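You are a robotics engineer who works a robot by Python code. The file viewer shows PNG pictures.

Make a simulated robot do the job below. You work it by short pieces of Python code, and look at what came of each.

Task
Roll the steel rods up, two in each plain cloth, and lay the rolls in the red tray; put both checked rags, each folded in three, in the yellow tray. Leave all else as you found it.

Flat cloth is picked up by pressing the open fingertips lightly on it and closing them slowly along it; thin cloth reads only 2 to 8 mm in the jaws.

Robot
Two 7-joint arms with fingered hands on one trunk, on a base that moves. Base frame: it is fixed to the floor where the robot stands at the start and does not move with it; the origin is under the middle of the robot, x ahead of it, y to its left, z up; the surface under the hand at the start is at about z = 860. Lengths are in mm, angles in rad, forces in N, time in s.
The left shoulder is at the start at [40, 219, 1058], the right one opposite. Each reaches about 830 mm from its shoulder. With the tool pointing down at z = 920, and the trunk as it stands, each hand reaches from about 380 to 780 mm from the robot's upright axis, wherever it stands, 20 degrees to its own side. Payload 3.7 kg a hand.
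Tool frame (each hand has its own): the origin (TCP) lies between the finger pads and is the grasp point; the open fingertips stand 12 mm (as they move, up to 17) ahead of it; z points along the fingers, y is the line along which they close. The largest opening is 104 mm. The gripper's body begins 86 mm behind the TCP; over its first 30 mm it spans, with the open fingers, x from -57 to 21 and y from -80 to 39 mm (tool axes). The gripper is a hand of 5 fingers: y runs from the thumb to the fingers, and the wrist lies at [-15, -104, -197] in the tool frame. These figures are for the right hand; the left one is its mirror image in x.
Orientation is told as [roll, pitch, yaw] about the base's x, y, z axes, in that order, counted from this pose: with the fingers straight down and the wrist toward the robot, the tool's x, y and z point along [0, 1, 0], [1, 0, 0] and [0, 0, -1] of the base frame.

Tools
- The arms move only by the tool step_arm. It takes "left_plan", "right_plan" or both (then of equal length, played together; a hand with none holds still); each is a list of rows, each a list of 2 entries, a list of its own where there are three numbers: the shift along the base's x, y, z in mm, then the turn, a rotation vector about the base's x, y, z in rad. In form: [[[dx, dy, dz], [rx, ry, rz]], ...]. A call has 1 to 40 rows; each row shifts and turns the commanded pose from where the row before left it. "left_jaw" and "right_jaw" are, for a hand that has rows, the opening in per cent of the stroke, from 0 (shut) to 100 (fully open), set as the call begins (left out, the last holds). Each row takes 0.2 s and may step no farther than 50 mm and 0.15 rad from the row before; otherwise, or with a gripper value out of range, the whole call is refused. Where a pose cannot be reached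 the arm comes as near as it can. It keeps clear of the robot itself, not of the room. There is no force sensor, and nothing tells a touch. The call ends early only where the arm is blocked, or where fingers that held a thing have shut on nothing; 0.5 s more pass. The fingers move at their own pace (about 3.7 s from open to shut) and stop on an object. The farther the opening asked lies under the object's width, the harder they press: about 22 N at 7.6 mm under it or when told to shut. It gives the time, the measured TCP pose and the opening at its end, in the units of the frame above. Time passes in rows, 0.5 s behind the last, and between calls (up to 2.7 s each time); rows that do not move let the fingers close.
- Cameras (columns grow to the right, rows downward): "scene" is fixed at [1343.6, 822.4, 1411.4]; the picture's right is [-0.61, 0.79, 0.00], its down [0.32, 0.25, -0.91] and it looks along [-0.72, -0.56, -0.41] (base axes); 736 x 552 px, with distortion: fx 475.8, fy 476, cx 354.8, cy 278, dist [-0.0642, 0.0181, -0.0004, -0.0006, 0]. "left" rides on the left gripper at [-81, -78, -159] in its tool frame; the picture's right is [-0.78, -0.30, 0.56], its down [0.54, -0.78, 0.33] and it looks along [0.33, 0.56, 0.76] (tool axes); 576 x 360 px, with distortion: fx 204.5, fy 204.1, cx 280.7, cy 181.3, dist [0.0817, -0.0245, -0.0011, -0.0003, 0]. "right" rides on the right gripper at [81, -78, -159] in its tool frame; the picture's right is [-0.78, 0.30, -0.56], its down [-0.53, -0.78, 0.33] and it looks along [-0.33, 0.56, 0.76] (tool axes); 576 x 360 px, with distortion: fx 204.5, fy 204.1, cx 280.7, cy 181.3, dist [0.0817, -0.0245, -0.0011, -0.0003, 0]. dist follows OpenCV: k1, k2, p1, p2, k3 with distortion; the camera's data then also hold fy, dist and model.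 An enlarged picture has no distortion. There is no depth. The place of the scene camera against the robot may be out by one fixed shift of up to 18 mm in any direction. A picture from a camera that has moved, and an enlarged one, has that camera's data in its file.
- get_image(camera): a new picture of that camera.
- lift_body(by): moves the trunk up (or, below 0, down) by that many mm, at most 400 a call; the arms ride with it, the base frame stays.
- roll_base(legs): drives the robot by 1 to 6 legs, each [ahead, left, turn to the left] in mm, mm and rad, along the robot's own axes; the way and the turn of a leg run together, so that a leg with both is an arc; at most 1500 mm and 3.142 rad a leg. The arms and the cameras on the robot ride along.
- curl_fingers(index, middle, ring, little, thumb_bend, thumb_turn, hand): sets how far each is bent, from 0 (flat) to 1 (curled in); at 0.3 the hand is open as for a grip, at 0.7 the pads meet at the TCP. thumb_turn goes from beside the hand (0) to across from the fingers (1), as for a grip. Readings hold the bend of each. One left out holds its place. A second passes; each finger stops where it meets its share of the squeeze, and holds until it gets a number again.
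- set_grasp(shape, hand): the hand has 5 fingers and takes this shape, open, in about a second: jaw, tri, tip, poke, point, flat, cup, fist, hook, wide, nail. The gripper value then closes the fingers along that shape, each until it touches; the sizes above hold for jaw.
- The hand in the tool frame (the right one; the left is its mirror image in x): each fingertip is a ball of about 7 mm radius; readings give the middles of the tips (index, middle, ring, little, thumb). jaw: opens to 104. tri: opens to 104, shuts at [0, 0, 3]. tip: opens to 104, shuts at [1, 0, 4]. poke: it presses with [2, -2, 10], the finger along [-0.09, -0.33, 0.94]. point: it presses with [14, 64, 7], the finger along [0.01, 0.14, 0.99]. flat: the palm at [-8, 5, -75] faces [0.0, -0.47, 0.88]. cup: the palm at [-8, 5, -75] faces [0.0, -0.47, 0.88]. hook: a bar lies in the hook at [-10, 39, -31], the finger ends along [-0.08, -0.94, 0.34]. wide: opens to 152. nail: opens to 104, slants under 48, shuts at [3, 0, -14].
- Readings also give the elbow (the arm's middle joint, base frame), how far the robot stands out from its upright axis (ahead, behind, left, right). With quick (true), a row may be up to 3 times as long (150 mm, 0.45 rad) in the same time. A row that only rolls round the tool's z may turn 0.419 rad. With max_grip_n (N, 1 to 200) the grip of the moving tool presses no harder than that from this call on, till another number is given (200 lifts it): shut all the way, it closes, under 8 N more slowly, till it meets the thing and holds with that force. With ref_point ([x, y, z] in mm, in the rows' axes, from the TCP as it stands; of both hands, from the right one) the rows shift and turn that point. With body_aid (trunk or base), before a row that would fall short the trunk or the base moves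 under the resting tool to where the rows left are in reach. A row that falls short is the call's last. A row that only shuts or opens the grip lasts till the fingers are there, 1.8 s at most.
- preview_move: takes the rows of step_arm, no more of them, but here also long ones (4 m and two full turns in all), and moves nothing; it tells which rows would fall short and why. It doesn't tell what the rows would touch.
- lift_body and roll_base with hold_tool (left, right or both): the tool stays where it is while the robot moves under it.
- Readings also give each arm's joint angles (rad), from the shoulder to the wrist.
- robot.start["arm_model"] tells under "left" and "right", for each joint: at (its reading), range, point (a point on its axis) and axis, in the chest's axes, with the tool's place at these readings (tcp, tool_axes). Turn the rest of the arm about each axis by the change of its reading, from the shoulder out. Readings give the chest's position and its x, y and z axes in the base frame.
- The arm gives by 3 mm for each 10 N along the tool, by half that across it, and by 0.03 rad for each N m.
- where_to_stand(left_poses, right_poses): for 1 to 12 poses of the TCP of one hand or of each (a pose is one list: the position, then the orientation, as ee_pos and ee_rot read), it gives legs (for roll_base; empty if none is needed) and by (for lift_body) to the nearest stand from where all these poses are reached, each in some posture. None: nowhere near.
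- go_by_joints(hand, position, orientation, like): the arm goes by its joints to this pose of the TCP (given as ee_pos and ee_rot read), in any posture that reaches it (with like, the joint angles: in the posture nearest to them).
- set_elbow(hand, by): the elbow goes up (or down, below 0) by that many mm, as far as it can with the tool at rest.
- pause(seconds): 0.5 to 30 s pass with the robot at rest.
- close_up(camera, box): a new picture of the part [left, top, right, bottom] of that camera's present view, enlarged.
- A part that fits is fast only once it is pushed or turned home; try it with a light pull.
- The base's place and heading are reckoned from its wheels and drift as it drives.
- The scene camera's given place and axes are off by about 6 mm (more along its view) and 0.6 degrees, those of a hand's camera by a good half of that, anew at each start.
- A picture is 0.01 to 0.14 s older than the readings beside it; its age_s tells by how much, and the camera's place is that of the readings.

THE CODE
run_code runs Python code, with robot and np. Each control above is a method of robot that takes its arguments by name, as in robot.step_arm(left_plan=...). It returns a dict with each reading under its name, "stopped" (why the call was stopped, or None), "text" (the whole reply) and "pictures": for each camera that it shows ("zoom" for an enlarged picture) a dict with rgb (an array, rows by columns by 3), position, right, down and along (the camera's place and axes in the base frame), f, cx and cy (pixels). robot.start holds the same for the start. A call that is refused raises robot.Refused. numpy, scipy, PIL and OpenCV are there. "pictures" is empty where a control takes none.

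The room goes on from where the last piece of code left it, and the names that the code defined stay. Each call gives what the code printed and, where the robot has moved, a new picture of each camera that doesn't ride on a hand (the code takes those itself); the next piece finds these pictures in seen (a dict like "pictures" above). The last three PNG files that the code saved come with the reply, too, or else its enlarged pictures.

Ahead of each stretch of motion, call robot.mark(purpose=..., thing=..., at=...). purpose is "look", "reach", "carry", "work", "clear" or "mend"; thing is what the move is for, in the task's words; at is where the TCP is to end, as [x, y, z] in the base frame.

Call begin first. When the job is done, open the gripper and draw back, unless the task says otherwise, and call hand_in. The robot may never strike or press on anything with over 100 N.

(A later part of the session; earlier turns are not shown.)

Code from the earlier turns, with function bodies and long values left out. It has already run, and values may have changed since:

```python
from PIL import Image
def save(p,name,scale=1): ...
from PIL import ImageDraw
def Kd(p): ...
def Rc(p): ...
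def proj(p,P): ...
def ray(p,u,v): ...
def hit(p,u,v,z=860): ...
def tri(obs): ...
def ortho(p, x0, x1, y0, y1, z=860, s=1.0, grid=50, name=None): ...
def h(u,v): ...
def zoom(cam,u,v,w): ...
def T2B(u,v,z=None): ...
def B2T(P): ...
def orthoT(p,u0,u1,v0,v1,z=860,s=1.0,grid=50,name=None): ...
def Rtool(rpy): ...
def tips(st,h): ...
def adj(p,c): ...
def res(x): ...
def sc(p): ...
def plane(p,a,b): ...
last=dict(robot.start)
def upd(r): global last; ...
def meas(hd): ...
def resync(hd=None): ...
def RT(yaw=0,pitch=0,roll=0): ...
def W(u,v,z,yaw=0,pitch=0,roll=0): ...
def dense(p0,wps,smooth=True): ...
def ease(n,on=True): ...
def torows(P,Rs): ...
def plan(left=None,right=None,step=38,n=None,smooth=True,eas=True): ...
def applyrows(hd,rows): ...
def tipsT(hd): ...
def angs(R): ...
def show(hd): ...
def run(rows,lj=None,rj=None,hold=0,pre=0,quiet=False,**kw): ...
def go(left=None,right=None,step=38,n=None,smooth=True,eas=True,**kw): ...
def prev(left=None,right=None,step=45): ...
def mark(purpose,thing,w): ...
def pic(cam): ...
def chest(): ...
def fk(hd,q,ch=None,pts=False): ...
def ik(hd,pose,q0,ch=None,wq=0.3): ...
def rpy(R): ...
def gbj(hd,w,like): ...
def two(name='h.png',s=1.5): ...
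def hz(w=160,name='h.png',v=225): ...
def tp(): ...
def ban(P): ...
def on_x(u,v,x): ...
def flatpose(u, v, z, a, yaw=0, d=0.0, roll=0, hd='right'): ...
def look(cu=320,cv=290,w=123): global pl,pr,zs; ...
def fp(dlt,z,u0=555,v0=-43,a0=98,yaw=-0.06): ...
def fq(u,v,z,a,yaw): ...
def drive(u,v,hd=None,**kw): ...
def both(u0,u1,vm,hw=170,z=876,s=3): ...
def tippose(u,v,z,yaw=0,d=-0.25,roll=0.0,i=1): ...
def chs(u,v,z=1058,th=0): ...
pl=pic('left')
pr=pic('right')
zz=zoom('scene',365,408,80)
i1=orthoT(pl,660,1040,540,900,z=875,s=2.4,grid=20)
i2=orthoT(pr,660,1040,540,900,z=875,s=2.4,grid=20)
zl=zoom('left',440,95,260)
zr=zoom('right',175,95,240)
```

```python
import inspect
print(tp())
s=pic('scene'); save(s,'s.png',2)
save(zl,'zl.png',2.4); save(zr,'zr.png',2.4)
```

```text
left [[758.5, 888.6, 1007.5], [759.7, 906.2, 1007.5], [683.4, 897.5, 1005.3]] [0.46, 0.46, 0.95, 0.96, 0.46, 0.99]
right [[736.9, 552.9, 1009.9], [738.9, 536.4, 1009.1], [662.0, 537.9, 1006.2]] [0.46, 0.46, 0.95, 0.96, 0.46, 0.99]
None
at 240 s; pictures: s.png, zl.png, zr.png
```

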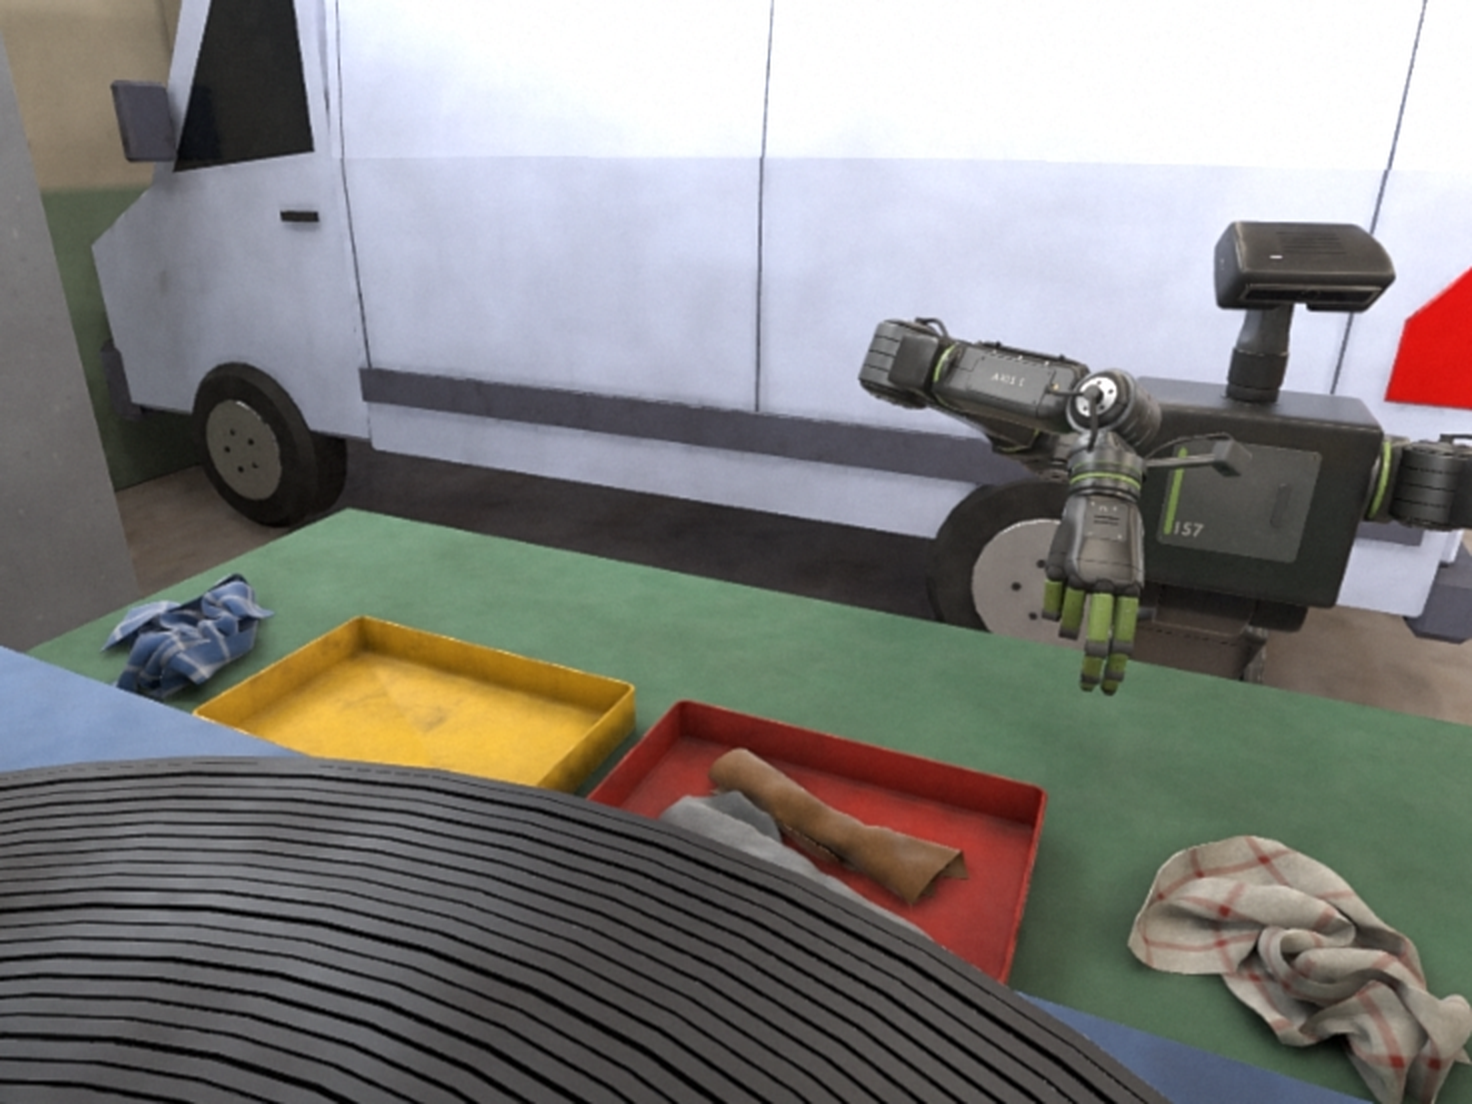

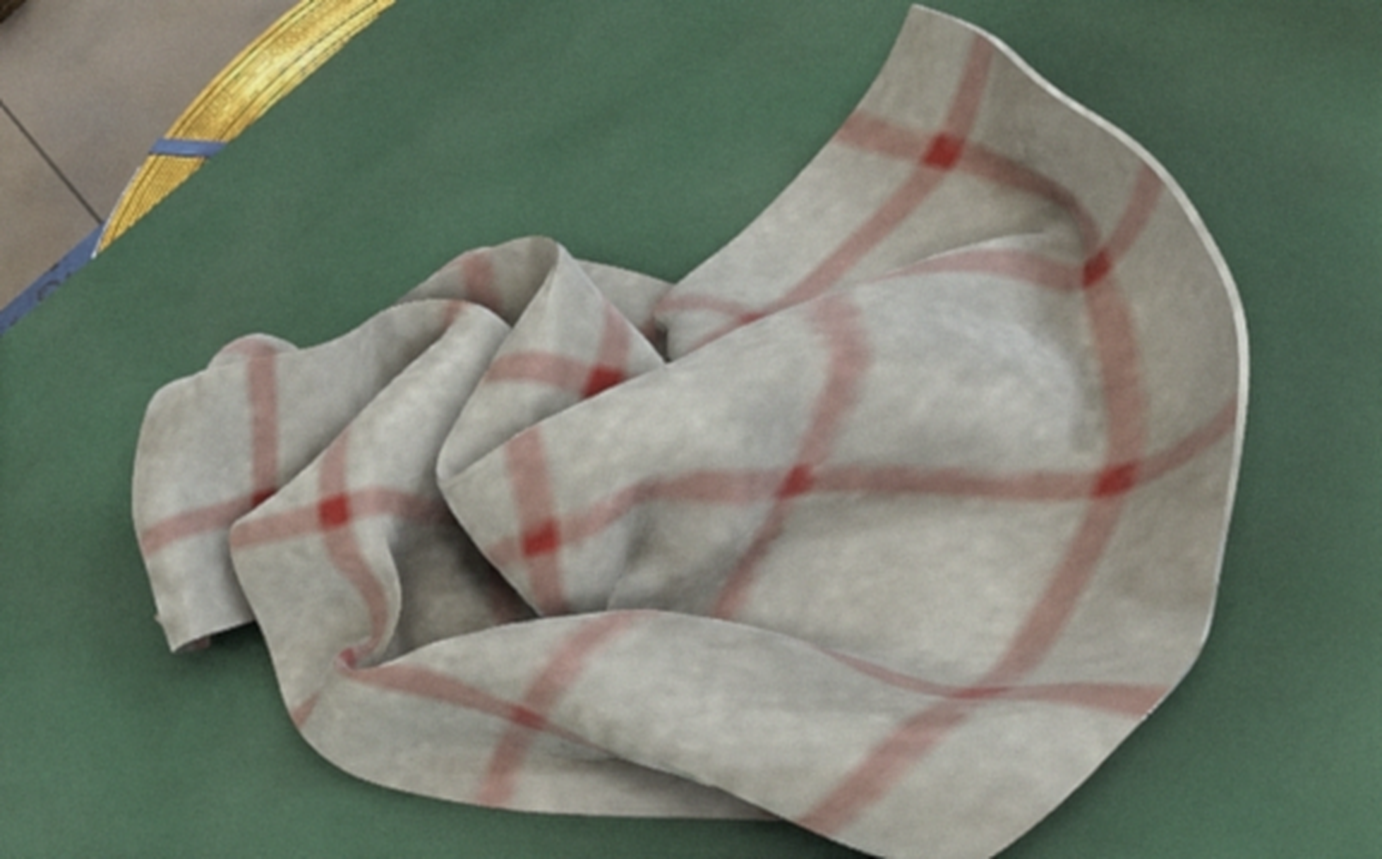

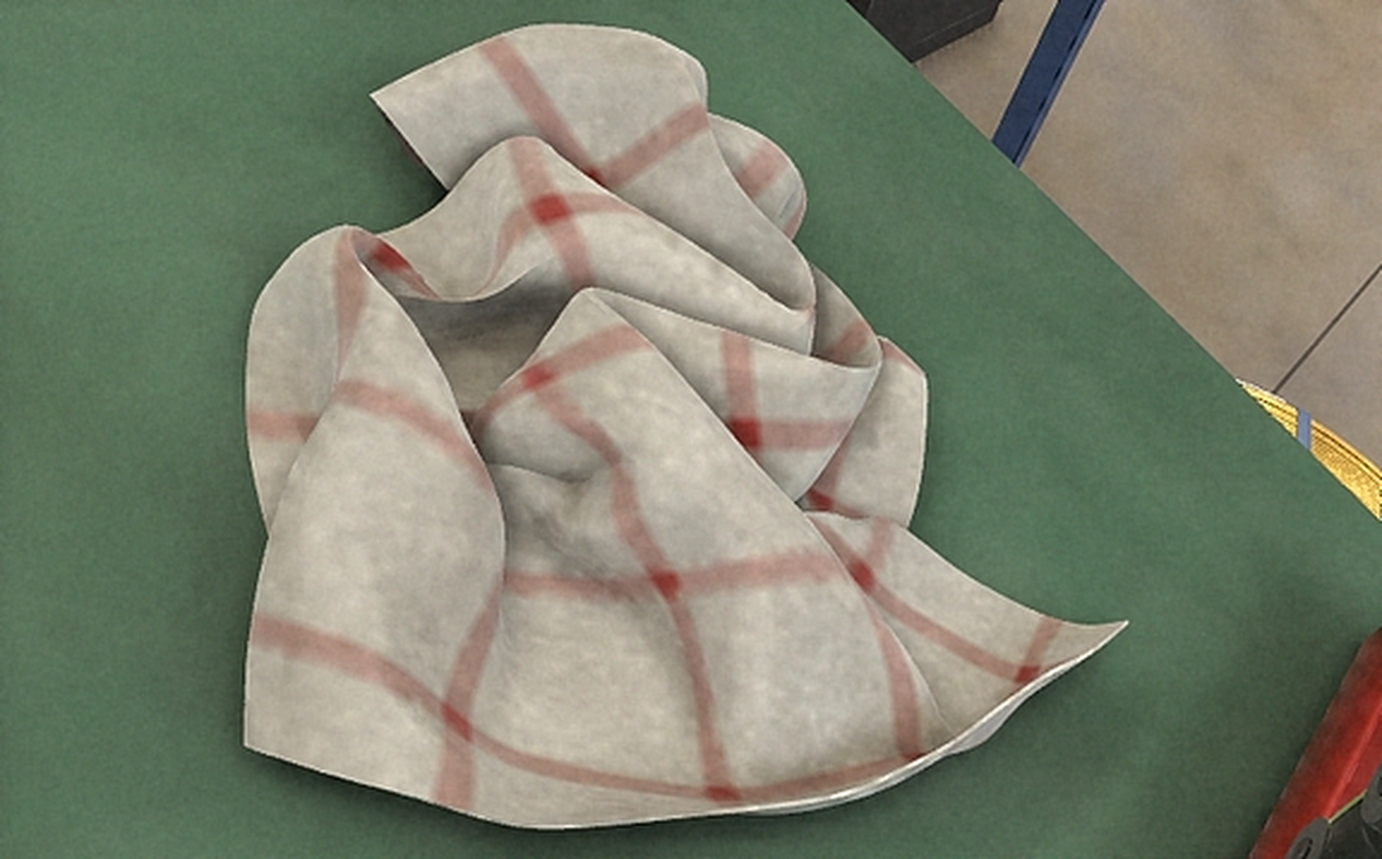

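```python
def TT(X): return np.r_[B2T(X)[:2],X[2]].round(1)
def tr(*obs):
    X,e=tri(obs); return TT(X),np.round(e,1)
k=2.4
pairs={'A':((915,5),(1128,622)),'x11':((941,153),(1028,675)),'x31':((1115,480),(720,793)),'x41':((975,693),(457,718)),'x32':((797,481),(667,582)),'x33':((540,539),(535,378)),'e4':((1160,700),(455,805)),'x_l':((334,511),(550,208)),'C':((175,652),(371,95)),'x52':((525,715),(340,392)),'e_s2':((490,803),(247,425)),'e1side':((840,125),(1050,620))}
for n,(a,b) in pairs.items(): print(n,*tr((zl,a[0]/k,a[1]/k),(zr,b[0]/k,b[1]/k)))
print(TT(zl['position']),TT(zr['position']))
B=T2B(730,740,880)
for c,p in(('left',pl),('right',pr)):
    uv=proj(p,B)[0]; print(uv)
    z=zoom(c,uv[0],uv[1],110); save(z,f'b{c}.png',2); globals()['zb'+c[0]]=z
zs=zoom('scene',655,480,170); save(zs,'s.png',2)
```

```text
A [887.1 603.  902.5] [2.5 2.5]
x11 [859.5 615.9 885.4] [2.2 2.2]
x31 [766.1 653.8 884.9] [1.4 1.4]
x41 [738.8 700.6 891.8] [0.7 0.7]
x32 [795.7 693.5 899.1] [1.4 1.4]
x33 [809.2 740.  912.7] [2.1 2.1]
e4 [720.  686.2 897.9] [0.5 0.5]
x_l [849.5 768.8 916.1] [1.8 1.8]
C [857.4 820.5 896.7] [1.1 1.1]
x52 [781.3 763.5 899. ] [0.3 0.3]
e_s2 [775.1 778.5 877.7] [1.6 1.6]
e1side [882.9 621.1 886.6] [3.2 3.2]
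[ 637.6  814.9 1164.3] [ 607.5  614.8 1165.4]
[458.164 176.335]
[ 97.816 132.318]
at 240 s; pictures: bleft.png, bright.png, s.png
```

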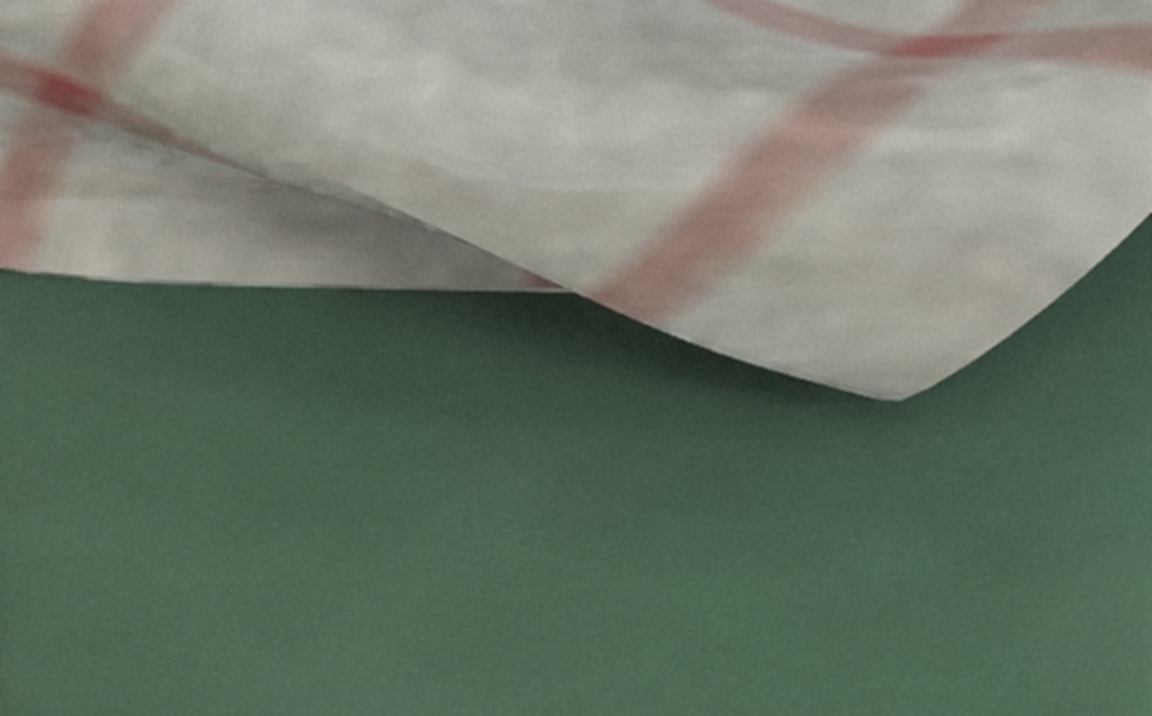

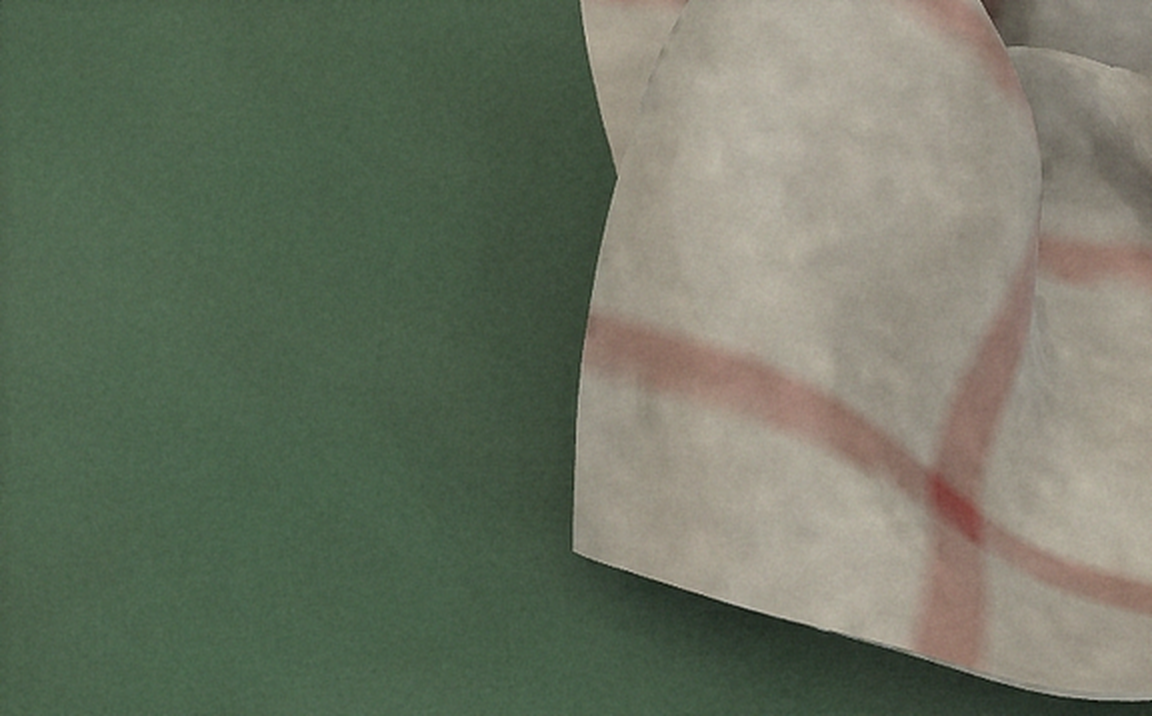

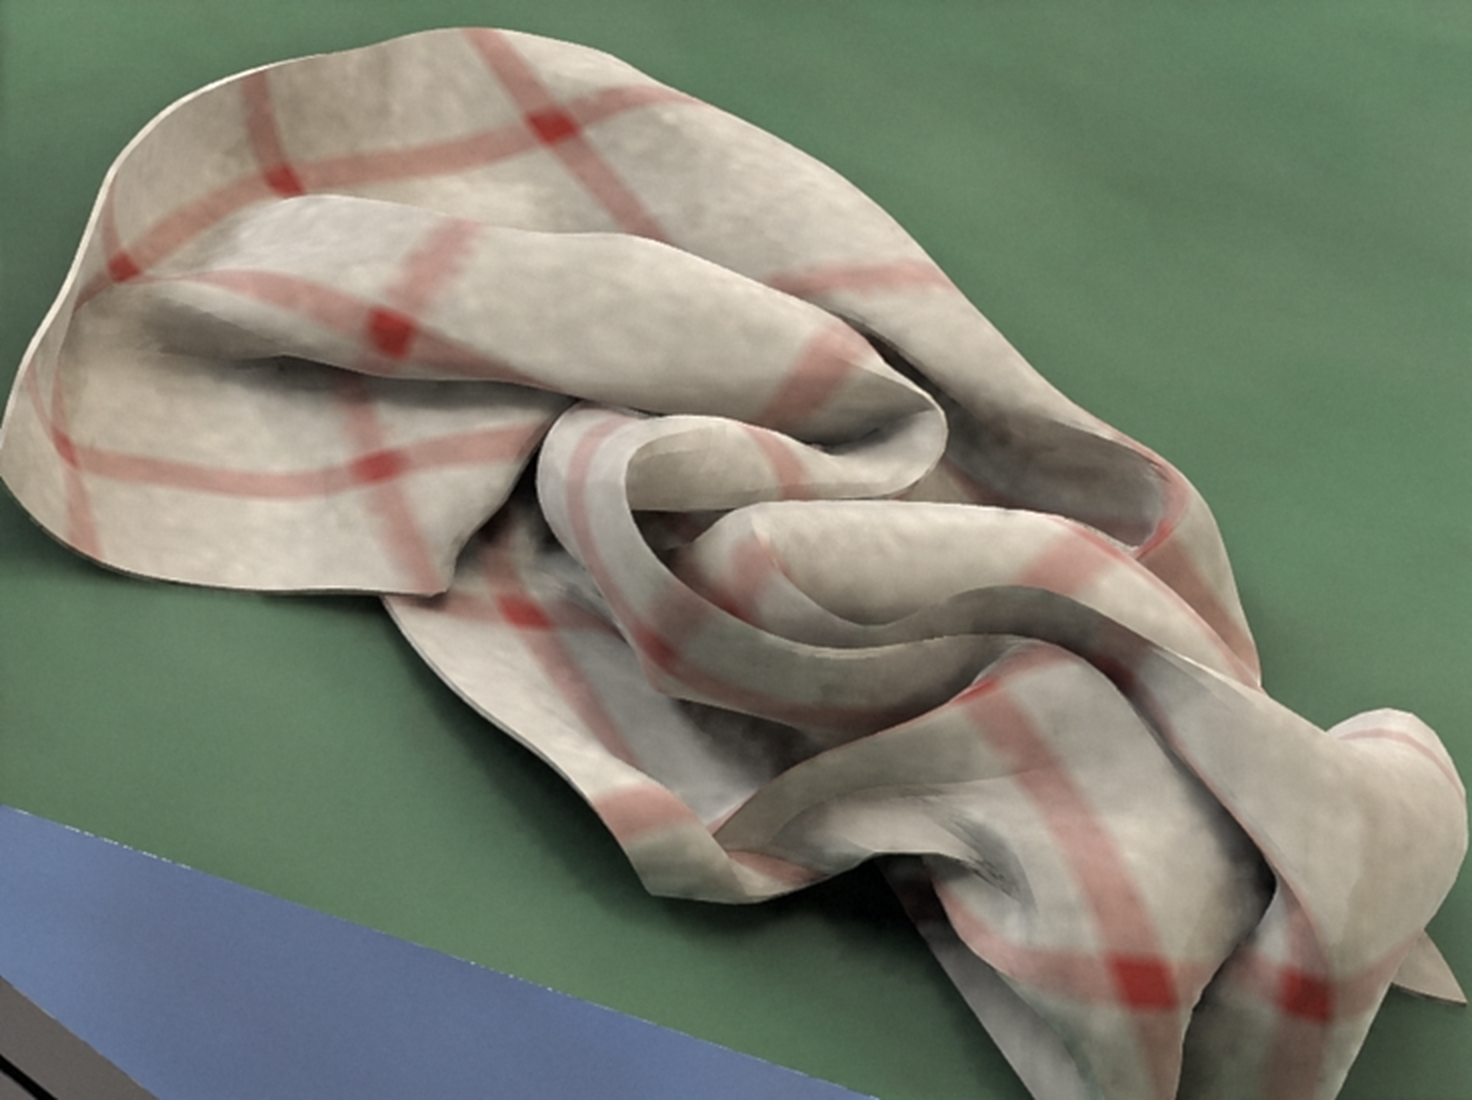

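```python
def ax(w):
    R=w[1]; R=R.as_matrix() if hasattr(R,'as_matrix') else R
    return np.round([np.r_[B2T(R[:,i])[:2],R[2,i]] for i in range(3)],2)
for yaw,pit in [(1.2,-0.3),(1.0,-0.3),(1.4,-0.25),(0.9,-0.35)]:
    g=W(869,610,890,yaw,pit); 
    r=prev(right=[W(850,590,965,yaw,pit),g]); print(yaw,pit,r['text'][:300]); print(ax(g))
print({k:v for k,v in last.items() if k not in('text','pictures')})
print({k:[np.round(j['range'],2) for j in robot.start['arm_model'][k]['joints']] if 'joints' in robot.start['arm_model'][k] else robot.start['arm_model'][k].keys() for k in ['right']})
```

```text
right hand would fall short: row 8, 9, 10, 11 (row 8: the arm is stretched; short by 4.0 mm and 0.035 rad; no clear posture reaches the last pose from here; it does with the base 100.0 mm ahead and 0.0 to the left; it does with the tool turned by [-0.07, -0.489, -0.157] rad about the base axes; with body_aid the robot looks for a place from which the rows are in reach)
right fingertips at the last pose, as now bent (base frame): [[713.0, 824.0, 898.0], [730.0, 821.0, 898.0], [736.0, 759.0, 941.0], [748.0, 754.0, 948.0], [710.0, 750.0, 876.0]]
1.2 -0.3 right hand would fall short: row 8, 9, 10, 11 (row 8: the arm is stretched; short by 4.0 mm and 0.035 rad; no clear posture reaches the last pose from here; it does with the base 100.0 mm ahead and 0.0 to the left; it does with the tool turned by [-0.07, -0.489, -0.157] rad about the base axes; with
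[[-0.93  0.36  0.  ]
 [ 0.35  0.89  0.3 ]
 [ 0.11  0.28 -0.96]]
right hand would fall short: row 10 (row 10: the arm is stretched; short by 21.0 mm and 0.0 rad; no clear posture reaches the last pose from here; it does with the base 100.0 mm ahead and 0.0 to the left; it does with the tool turned by [0.227, -0.454, -0.105] rad about the base axes; with body_aid the robot looks for a place from which the rows are in reach)
right fingertips at the last pose, as now bent (base frame): [[721.0, 823.0, 898.0], [737.0, 818.0, 898.0], [731.0, 755.0, 941.0], [741.0, 748.0, 948.0], [703.0, 751.0, 876.0]]
1.0 -0.3 right hand would fall short: row 10 (row 10: the arm is stretched; short by 21.0 mm and 0.0 rad; no clear posture reaches the last pose from here; it does with the base 100.0 mm ahead and 0.0 to the left; it does with the tool turned by [0.227, -0.454, -0.105] rad about the base axes; with body_aid 
[[-0.84  0.54  0.  ]
 [ 0.52  0.8   0.3 ]
 [ 0.16  0.25 -0.96]]
right hand would fall short: row 8, 9, 10, 11 (row 8: the arm is stretched; short by 5.0 mm and 0.035 rad; no clear posture reaches the last pose from here; it does with the base 200.0 mm ahead and 0.0 to the left; with body_aid the robot looks for a place from which the rows are in reach)
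right fingertips at the last pose, as now bent (base frame): [[706.0, 823.0, 896.0], [723.0, 824.0, 896.0], [741.0, 766.0, 942.0], [753.0, 764.0, 949.0], [717.0, 749.0, 878.0]]
1.4 -0.25 right hand would fall short: row 8, 9, 10, 11 (row 8: the arm is stretched; short by 5.0 mm and 0.035 rad; no clear posture reaches the last pose from here; it does with the base 200.0 mm ahead and 0.0 to the left; with body_aid the robot looks for a place from which the rows are in reach)
right fin
[[-0.99  0.17  0.  ]
 [ 0.16  0.95  0.25]
 [ 0.04  0.24 -0.97]]
every row is in reach
right fingertips at the last pose, as now bent (base frame): [[724.0, 822.0, 900.0], [740.0, 815.0, 900.0], [727.0, 752.0, 940.0], [736.0, 744.0, 946.0], [700.0, 754.0, 875.0]]
0.9 -0.35 every row is in reach
right fingertips at the last pose, as now bent (base frame): [[724.0, 822.0, 900.0], [740.0, 815.0, 900.0], [727.0, 752.0, 940.0], [736.0, 744.0, 946.0], [700.0, 754.0, 875.0]]
[[-0.78  0.62 -0.  ]
 [ 0.58  0.74  0.34]
 [ 0.21  0.27 -0.94]]
{'stopped': None, 'clock': 239.6, 'left_ee_pos': [509.5, 1032.2, 1009.4], 'left_ee_rot': [0.0, -0.047, 0.232], 'left_grip_width': 61.6, 'left_shape': 'tri', 'left_bend': [0.46, 0.46, 0.95, 0.96, 0.46, 0.99], 'left_fingertips': [[-8.7, 36.7, 3.6], [8.8, 38.1, 3.7], [25.6, -6.8, -55.1], [36.1, -8.4, -62.6], [1.1, -38.3, 2.3]], 'left_joint angles': [1.784, 0.803, -1.41, 1.6, 1.229, -1.395, 0.806], 'left_elbow': [153.0, 1161.9, 1111.9], 'right_ee_pos': [565.9, 680.8, 1011.2], 'right_ee_rot': [-0.001, -0.045, 0.316], 'right_grip_width': 62.7, 'right_shape': 'tri', 'right_bend': [0.46, 0.46, 0.95, 0.96, 0.46, 0.99], 'right_fingertips': [[7.7, 37.4, 3.0], [-8.9, 37.8, 3.8], [-24.6, -6.4, -55.1], [-37.0, -9.2, -62.0], [0.0, -38.7, 3.3]], 'right_joint angles': [2.1, 0.627, -1.829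, 1.676, 1.421, -1.185, 1.018], 'right_elbow': [344.1, 362.1, 1190.0], 'trunk travel left (down, up)': [-296.0, 176.0], 'robot x, y, heading': [-8.9, 683.1, 0.223], 'stands out': [660.0, 400.0, 500.0, 460.0], 'chest position': [-8.6, 680.3, 1058.6], 'chest axes': [[0.9744, 0.2247, -0.0022], [-0.2247, 0.9744, -0.0004], [0.0021, 0.0009, 1.0]], 'arm_model': {'left': {'at': [-0.07173, 2.00503, 0.54838, 2.3075, 1.67621, -1.19834, 0.98698], 'range': [[-1.15192, 2.96706], [-0.40143, 2.56563], [-2.56563, 2.56563], [0.03491, 2.51327], [-2.86234, 2.86234], [-2.00713, 2.00713], [-3.00197, 3.00197]], 'point': [[39.3, 149.9, 0.7], [39.3, 218.4, 0.8], [42.1, 304.7, 40.8], [66.5, 501.7, 142.3], [138.3, 439.9, 156.1], [264.8, 286.2, 160.5], [297.9, 286.2, 116.6]], 'axis': [[0.0, -1.0, -0.0007], [0.9975, 0.0, -0.071], [-0.0299, -0.9069, -0.4203], [0.465, 0.3596, -0.809], [-0.6354, 0.7719, -0.0221], [-0.662, -0.5592, -0.4991], [-0.6015, -0.0008, 0.7988]], 'slides': [False, False, False, False, False, False, False], 'tcp': [369.3, 271.0, -36.7], 'tool_axes': [[-0.0081, 1.0, -0.0051], [1.0, 0.0081, -0.0004], [-0.0003, -0.0051, -1.0]]}, 'right': {'at': [2.16508, 0.7491, -1.69053, 2.05041, 1.4577, -1.44566, 1.31336], 'range': [[-1.15192, 2.96706], [-0.40143, 2.56563], [-2.56563, 2.56563], [0.03491, 2.51327], [-2.86234, 2.86234], [-2.00713, 2.00713], [-3.00197, 3.00197]], 'point': [[39.3, -151.3, 0.5], [39.3, -219.8, 0.5], [97.0, -284.7, 39.5], [244.2, -421.4, 136.1], [286.6, -336.9, 151.6], [341.7, -145.9, 163.5], [375.2, -145.7, 119.9]], 'axis': [[0.0, -1.0, -0.0007], [0.5605, 0.0005, -0.8282], [0.6065, -0.6812, 0.41], [-0.4891, 0.0869, 0.8679], [0.2763, 0.9592, 0.0597], [0.7668, -0.2575, 0.588], [0.6094, 0.0039, -0.7929]], 'slides': [False, False, False, False, False, False, False], 'tcp':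 [448.0, -130.0, -32.7], 'tool_axes': [[0.0, 1.0, 0.0049], [1.0, 0.0, 0.0095], [0.0095, 0.0049, -0.9999]]}}, "right joints allow a turn about the tool's z of": [2.094, -2.094], "left joints allow a turn about the tool's z of": [1.92, -2.094], 'stopped in row 8 (right hand)': 'the arm was blocked; the commanded pose is now the measured one'}
{'right': dict_keys(['at', 'range', 'point', 'axis', 'slides', 'tcp', 'tool_axes'])}
at 240 s; pictures: scene
```

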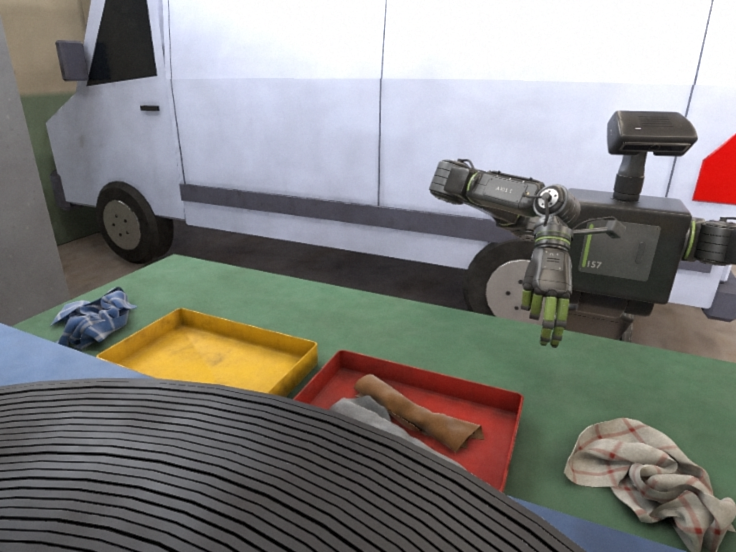

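```python
gA=W(868,611,891,1.0,-0.3,-0.15)
pre=(gA[0]-gA[1][:,2]*55,gA[1])
r=prev(right=[pre,gA])
if 'every row' in r['text']:
    mark('reach','beige checked rag, first corner',gA)
    go(right=[pre,gA],rj=50)
    tp()
    pl,pr=two()
    uv=proj(pr,gA[0])[0]; z=zoom('right',uv[0],uv[1],170); save(z,'zr.png',2)
    uv=proj(sc(pic('scene')),gA[0])[0]; zs=zoom('scene',uv[0],uv[1],123); save(zs,'s.png',1.5)
```

```text
every row is in reach
right fingertips at the last pose, as now bent (base frame): [[720.0, 824.0, 898.0], [736.0, 818.0, 901.0], [721.0, 758.0, 945.0], [730.0, 751.0, 953.0], [702.0, 752.0, 877.0]]
right T [868.8 612.3 890.7] ypr [ 0.998 -0.304 -0.152] err [ 0.8  1.3 -0.3] w 52.8 q [ 1.49  0.25 -1.37  0.66  1.91 -0.78 -0.83] t 242.3
left [[758.4, 888.9, 1007.7], [759.5, 906.4, 1007.7], [683.3, 897.7, 1005.3]] [0.46, 0.46, 0.95, 0.96, 0.46, 0.99]
right [[880.6, 643.5, 895.2], [894.1, 634.4, 898.2], [851.8, 585.5, 877.4]] [0.49, 0.5, 0.95, 0.96, 0.49, 1.0]
at 242 s; pictures: scene, h.png, zr.png, s.png
```

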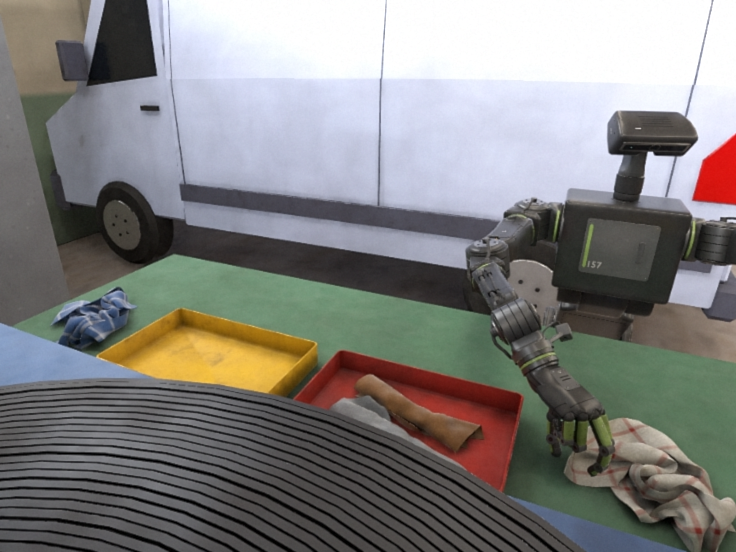

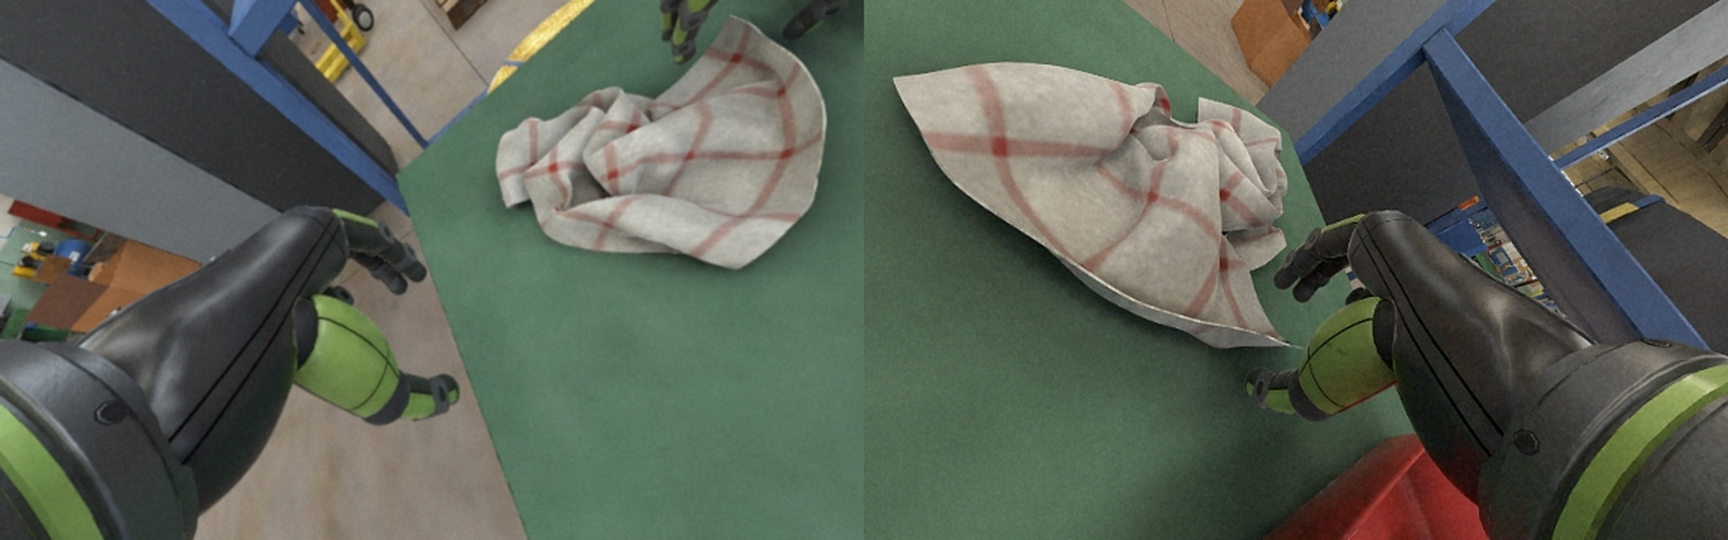

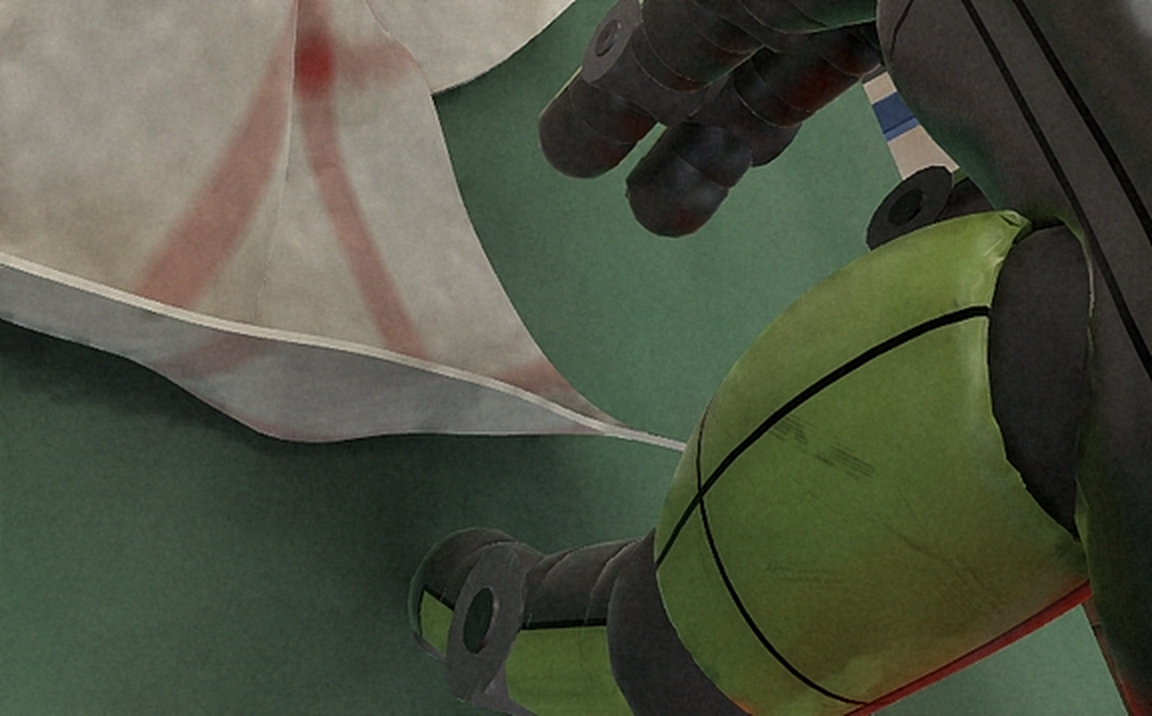

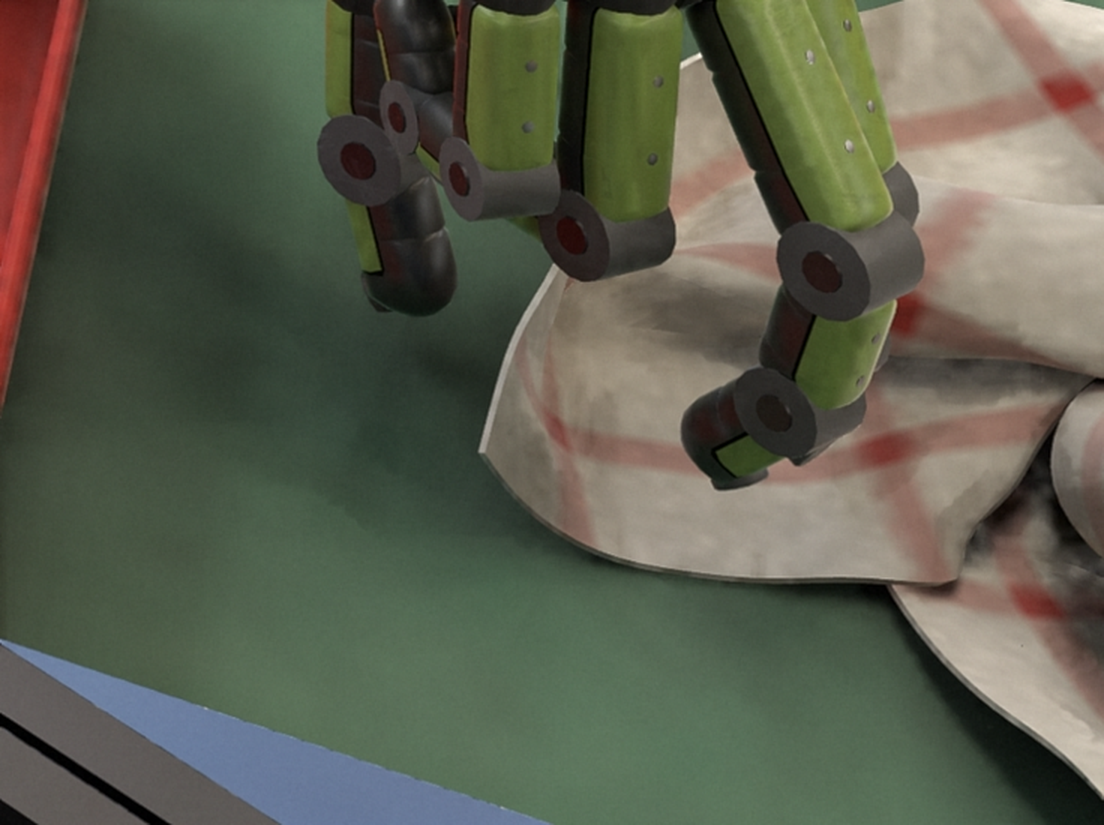

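```python
zl2=zoom('left',490,40,130); 
def tipsB(hd):
    P,R=meas(hd) if callable(meas) else meas[hd]
    return [P+R@np.array(t) for t in np.array(last[hd+'_fingertips'])[[0,1,4]]]
def overlay(p,pts,name,scale=2,r=7):
    im=Image.fromarray(p['rgb']).resize((int(p['rgb'].shape[1]*scale),int(p['rgb'].shape[0]*scale)),Image.BICUBIC); d=ImageDraw.Draw(im)
    for X in pts:
        uv=proj(p,X)[0]*scale+ (scale-1)/2; rr=r*p['f']/((X-p['position'])@p['along'])*scale
        d.ellipse([uv[0]-rr,uv[1]-rr,uv[0]+rr,uv[1]+rr],outline=(0,255,255))
    im.save(name)
pts=tipsB('right')+[T2B(887.1,603,902.5),T2B(859.5,615.9,885.4),gA[0]]
overlay(zl2,pts,'zl.png'); overlay(sc(zs),pts,'s.png',1.5); overlay(z,pts,'zr.png')
```

```text
at 242 s; pictures: zl.png, s.png, zr.png
```

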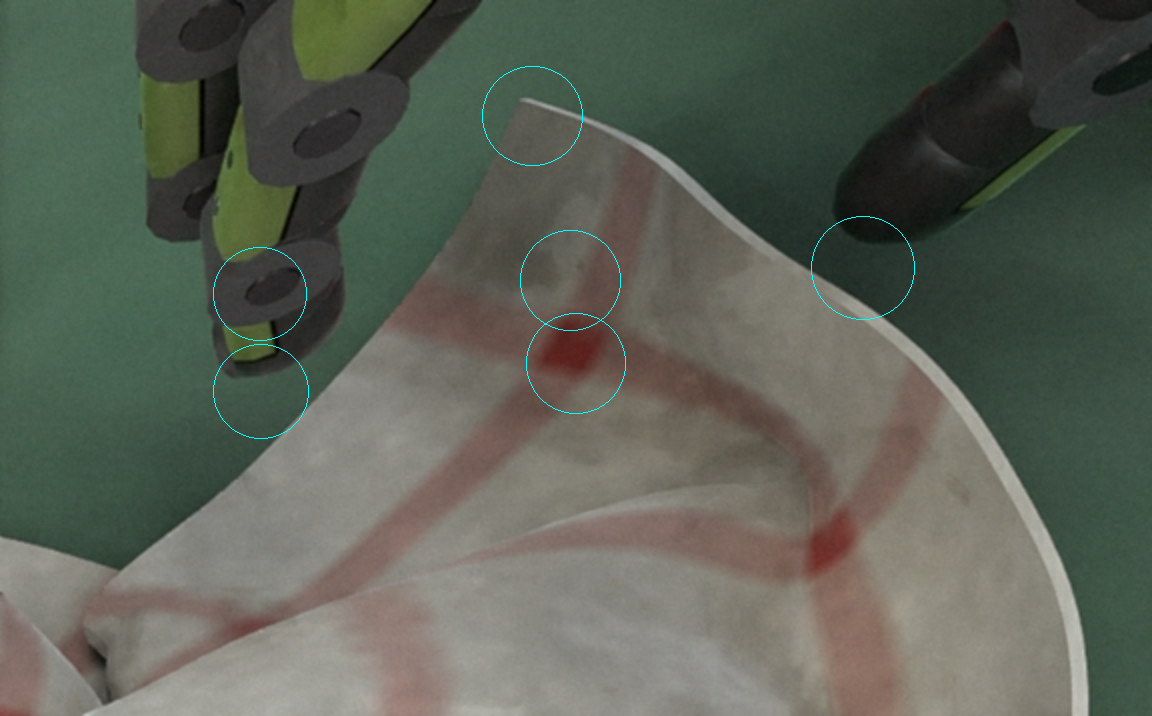

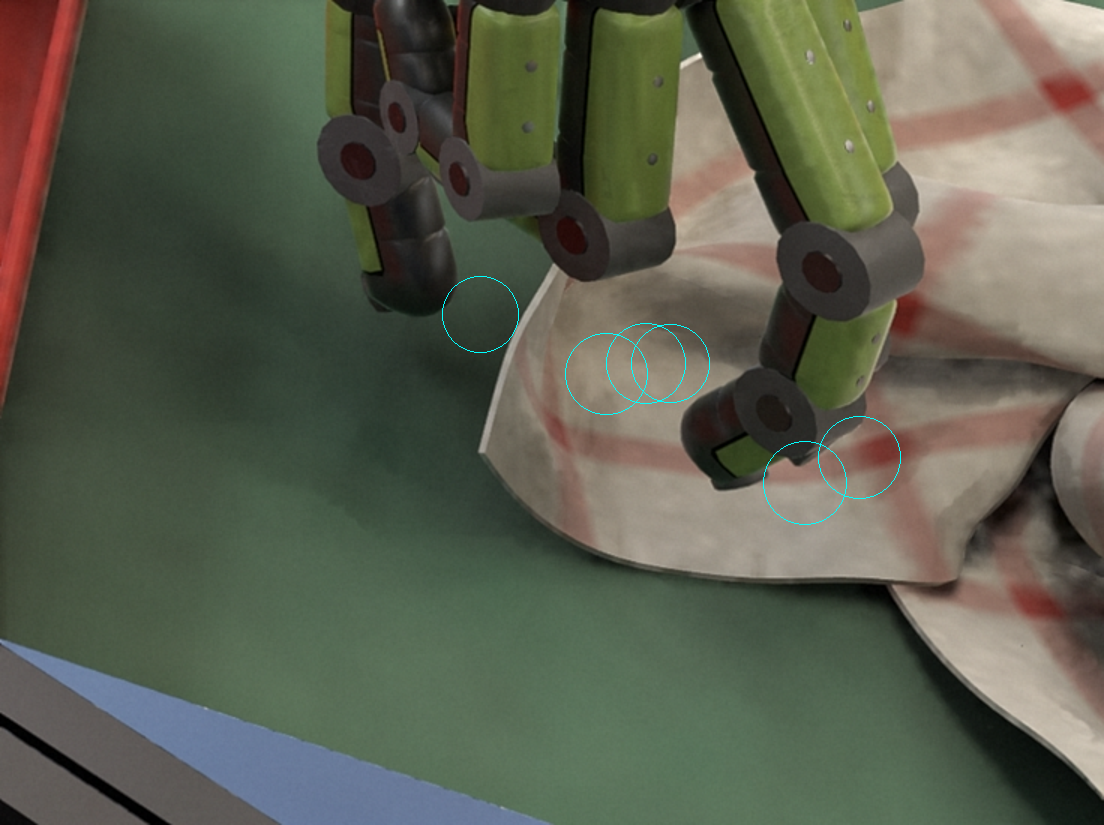

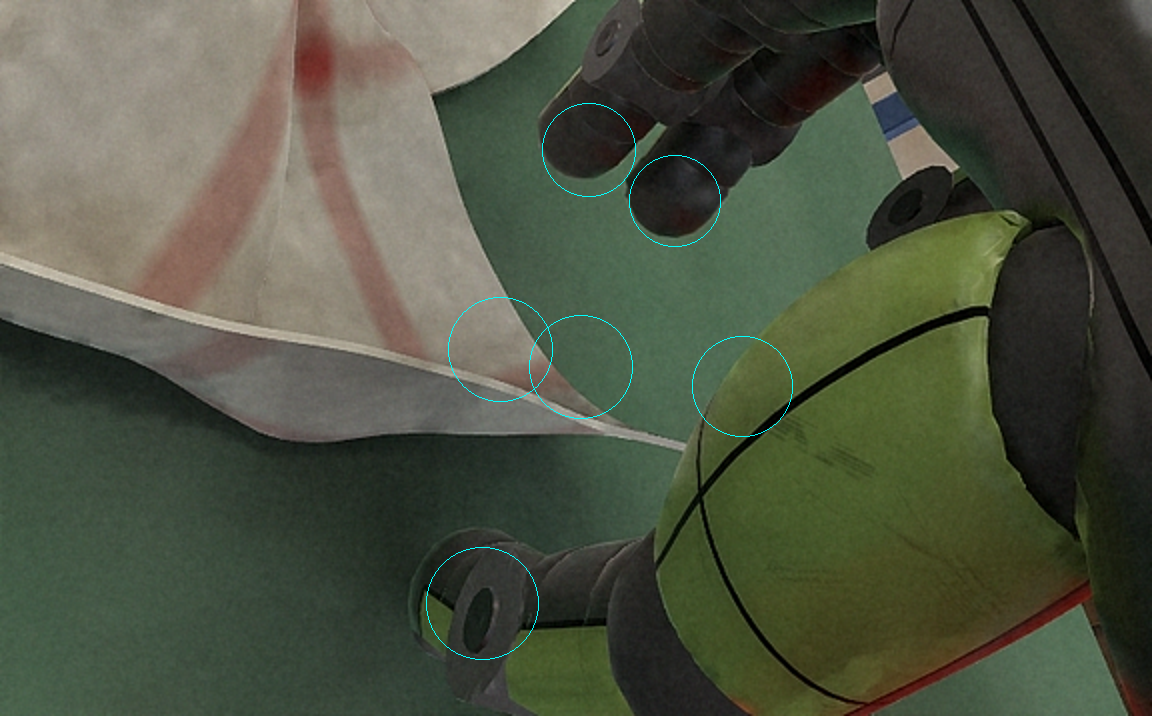

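```python
S=sc(zs)
print('A',tr((zl2,500/2,169/2),(S,556/1.5,493/1.5)))
print('x11',tr((zl2,550/2,415/2),(S,628/1.5,472/1.5)), tr((zl2,550/2,415/2),(S,628/1.5,472/1.5),(z,440/2,398/2)))
print('e1side',tr((zl2,(405-20)/2,(305+70)/2),(S,(582+72)/1.5,(545+40)/1.5),(z,(562+5)/2,(378+15)/2)))
print('e1',tr((zl2,(645-20)/2,(150+70)/2),(S,(516+72)/1.5,(340+40)/1.5)))
print('x12',tr((S,(885+72)/1.5,(448+40)/1.5),(z,(318+5)/2,(62+15)/2)))
print('A old r + S',tr((zr,1128/2.4,622/2.4),(S,556/1.5,493/1.5),(zl2,500/2,169/2)))
```

```text
A (array([898.9, 597.8, 884.9]), array([0.8, 0.8]))
x11 (array([868.6, 611.5, 867.3]), array([1., 1.])) (array([867. , 613.3, 867.1]), array([2.4, 1.6, 2.8]))
e1side (array([894. , 615.9, 866.9]), array([0.6, 1.1, 0.6]))
e1 (array([873.2, 601.2, 888.9]), array([1.1, 1.1]))
x12 (array([853.8, 664.3, 872. ]), array([0.2, 0.2]))
A old r + S (array([899.2, 599.6, 886. ]), array([3.2, 1.5, 2.4]))
at 242 s; pictures: none, as the robot has not moved
```

```python
gA=W(876,604,877,1.08,-0.09,-0.36)
r=prev(right=[gA])
if 'every row' in r['text']:
    mark('reach','beige checked rag, first corner',gA)
    go(right=[gA],n=4,rj=34,max_grip_n=10); tp()
    go(right=[gA],n=1,rj=0,hold=5,max_grip_n=10); tp()
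    pl,pr=two()
    zl2=zoom('left',490,40,130); save(zl2,'zl.png',2)
    uv=proj(sc(pic('scene')),gA[0])[0]; zs=zoom('scene',uv[0]-8,uv[1]-8,123); save(zs,'s.png',1.5)
```

```text
every row is in reach
right fingertips at the last pose, as now bent (base frame): [[726.0, 815.0, 874.0], [742.0, 810.0, 880.0], [724.0, 768.0, 937.0], [731.0, 764.0, 947.0], [715.0, 749.0, 872.0]]
right T [876.6 605.5 877.7] ypr [ 1.082 -0.091 -0.359] err [0.6 1.5 0.7] w 35.9 q [ 1.57  0.17 -1.55  0.61  1.79 -0.79 -0.84] t 244.0
left [[758.5, 889.1, 1007.4], [759.7, 906.7, 1007.4], [683.4, 898.0, 1005.2]] [0.46, 0.46, 0.95, 0.96, 0.46, 0.99]
right [[883.2, 631.4, 873.7], [896.8, 622.5, 879.2], [866.2, 583.0, 872.3]] [0.56, 0.56, 0.95, 0.96, 0.56, 1.0]
right T [876.6 605.4 877.6] ypr [ 1.082 -0.091 -0.359] err [0.6 1.4 0.6] w 0.0 q [ 1.57  0.17 -1.55  0.61  1.79 -0.79 -0.84] t 247.5
left [[758.5, 889.1, 1007.3], [759.7, 906.7, 1007.3], [683.4, 898.0, 1005.1]] [0.46, 0.46, 0.95, 0.96, 0.46, 0.99]
right [[870.0, 610.5, 870.5], [884.5, 604.0, 874.7], [872.9, 594.9, 872.9]] [0.7, 0.71, 1.0, 1.0, 0.7, 1.0]
at 248 s; pictures: scene, h.png, zl.png, s.png
```

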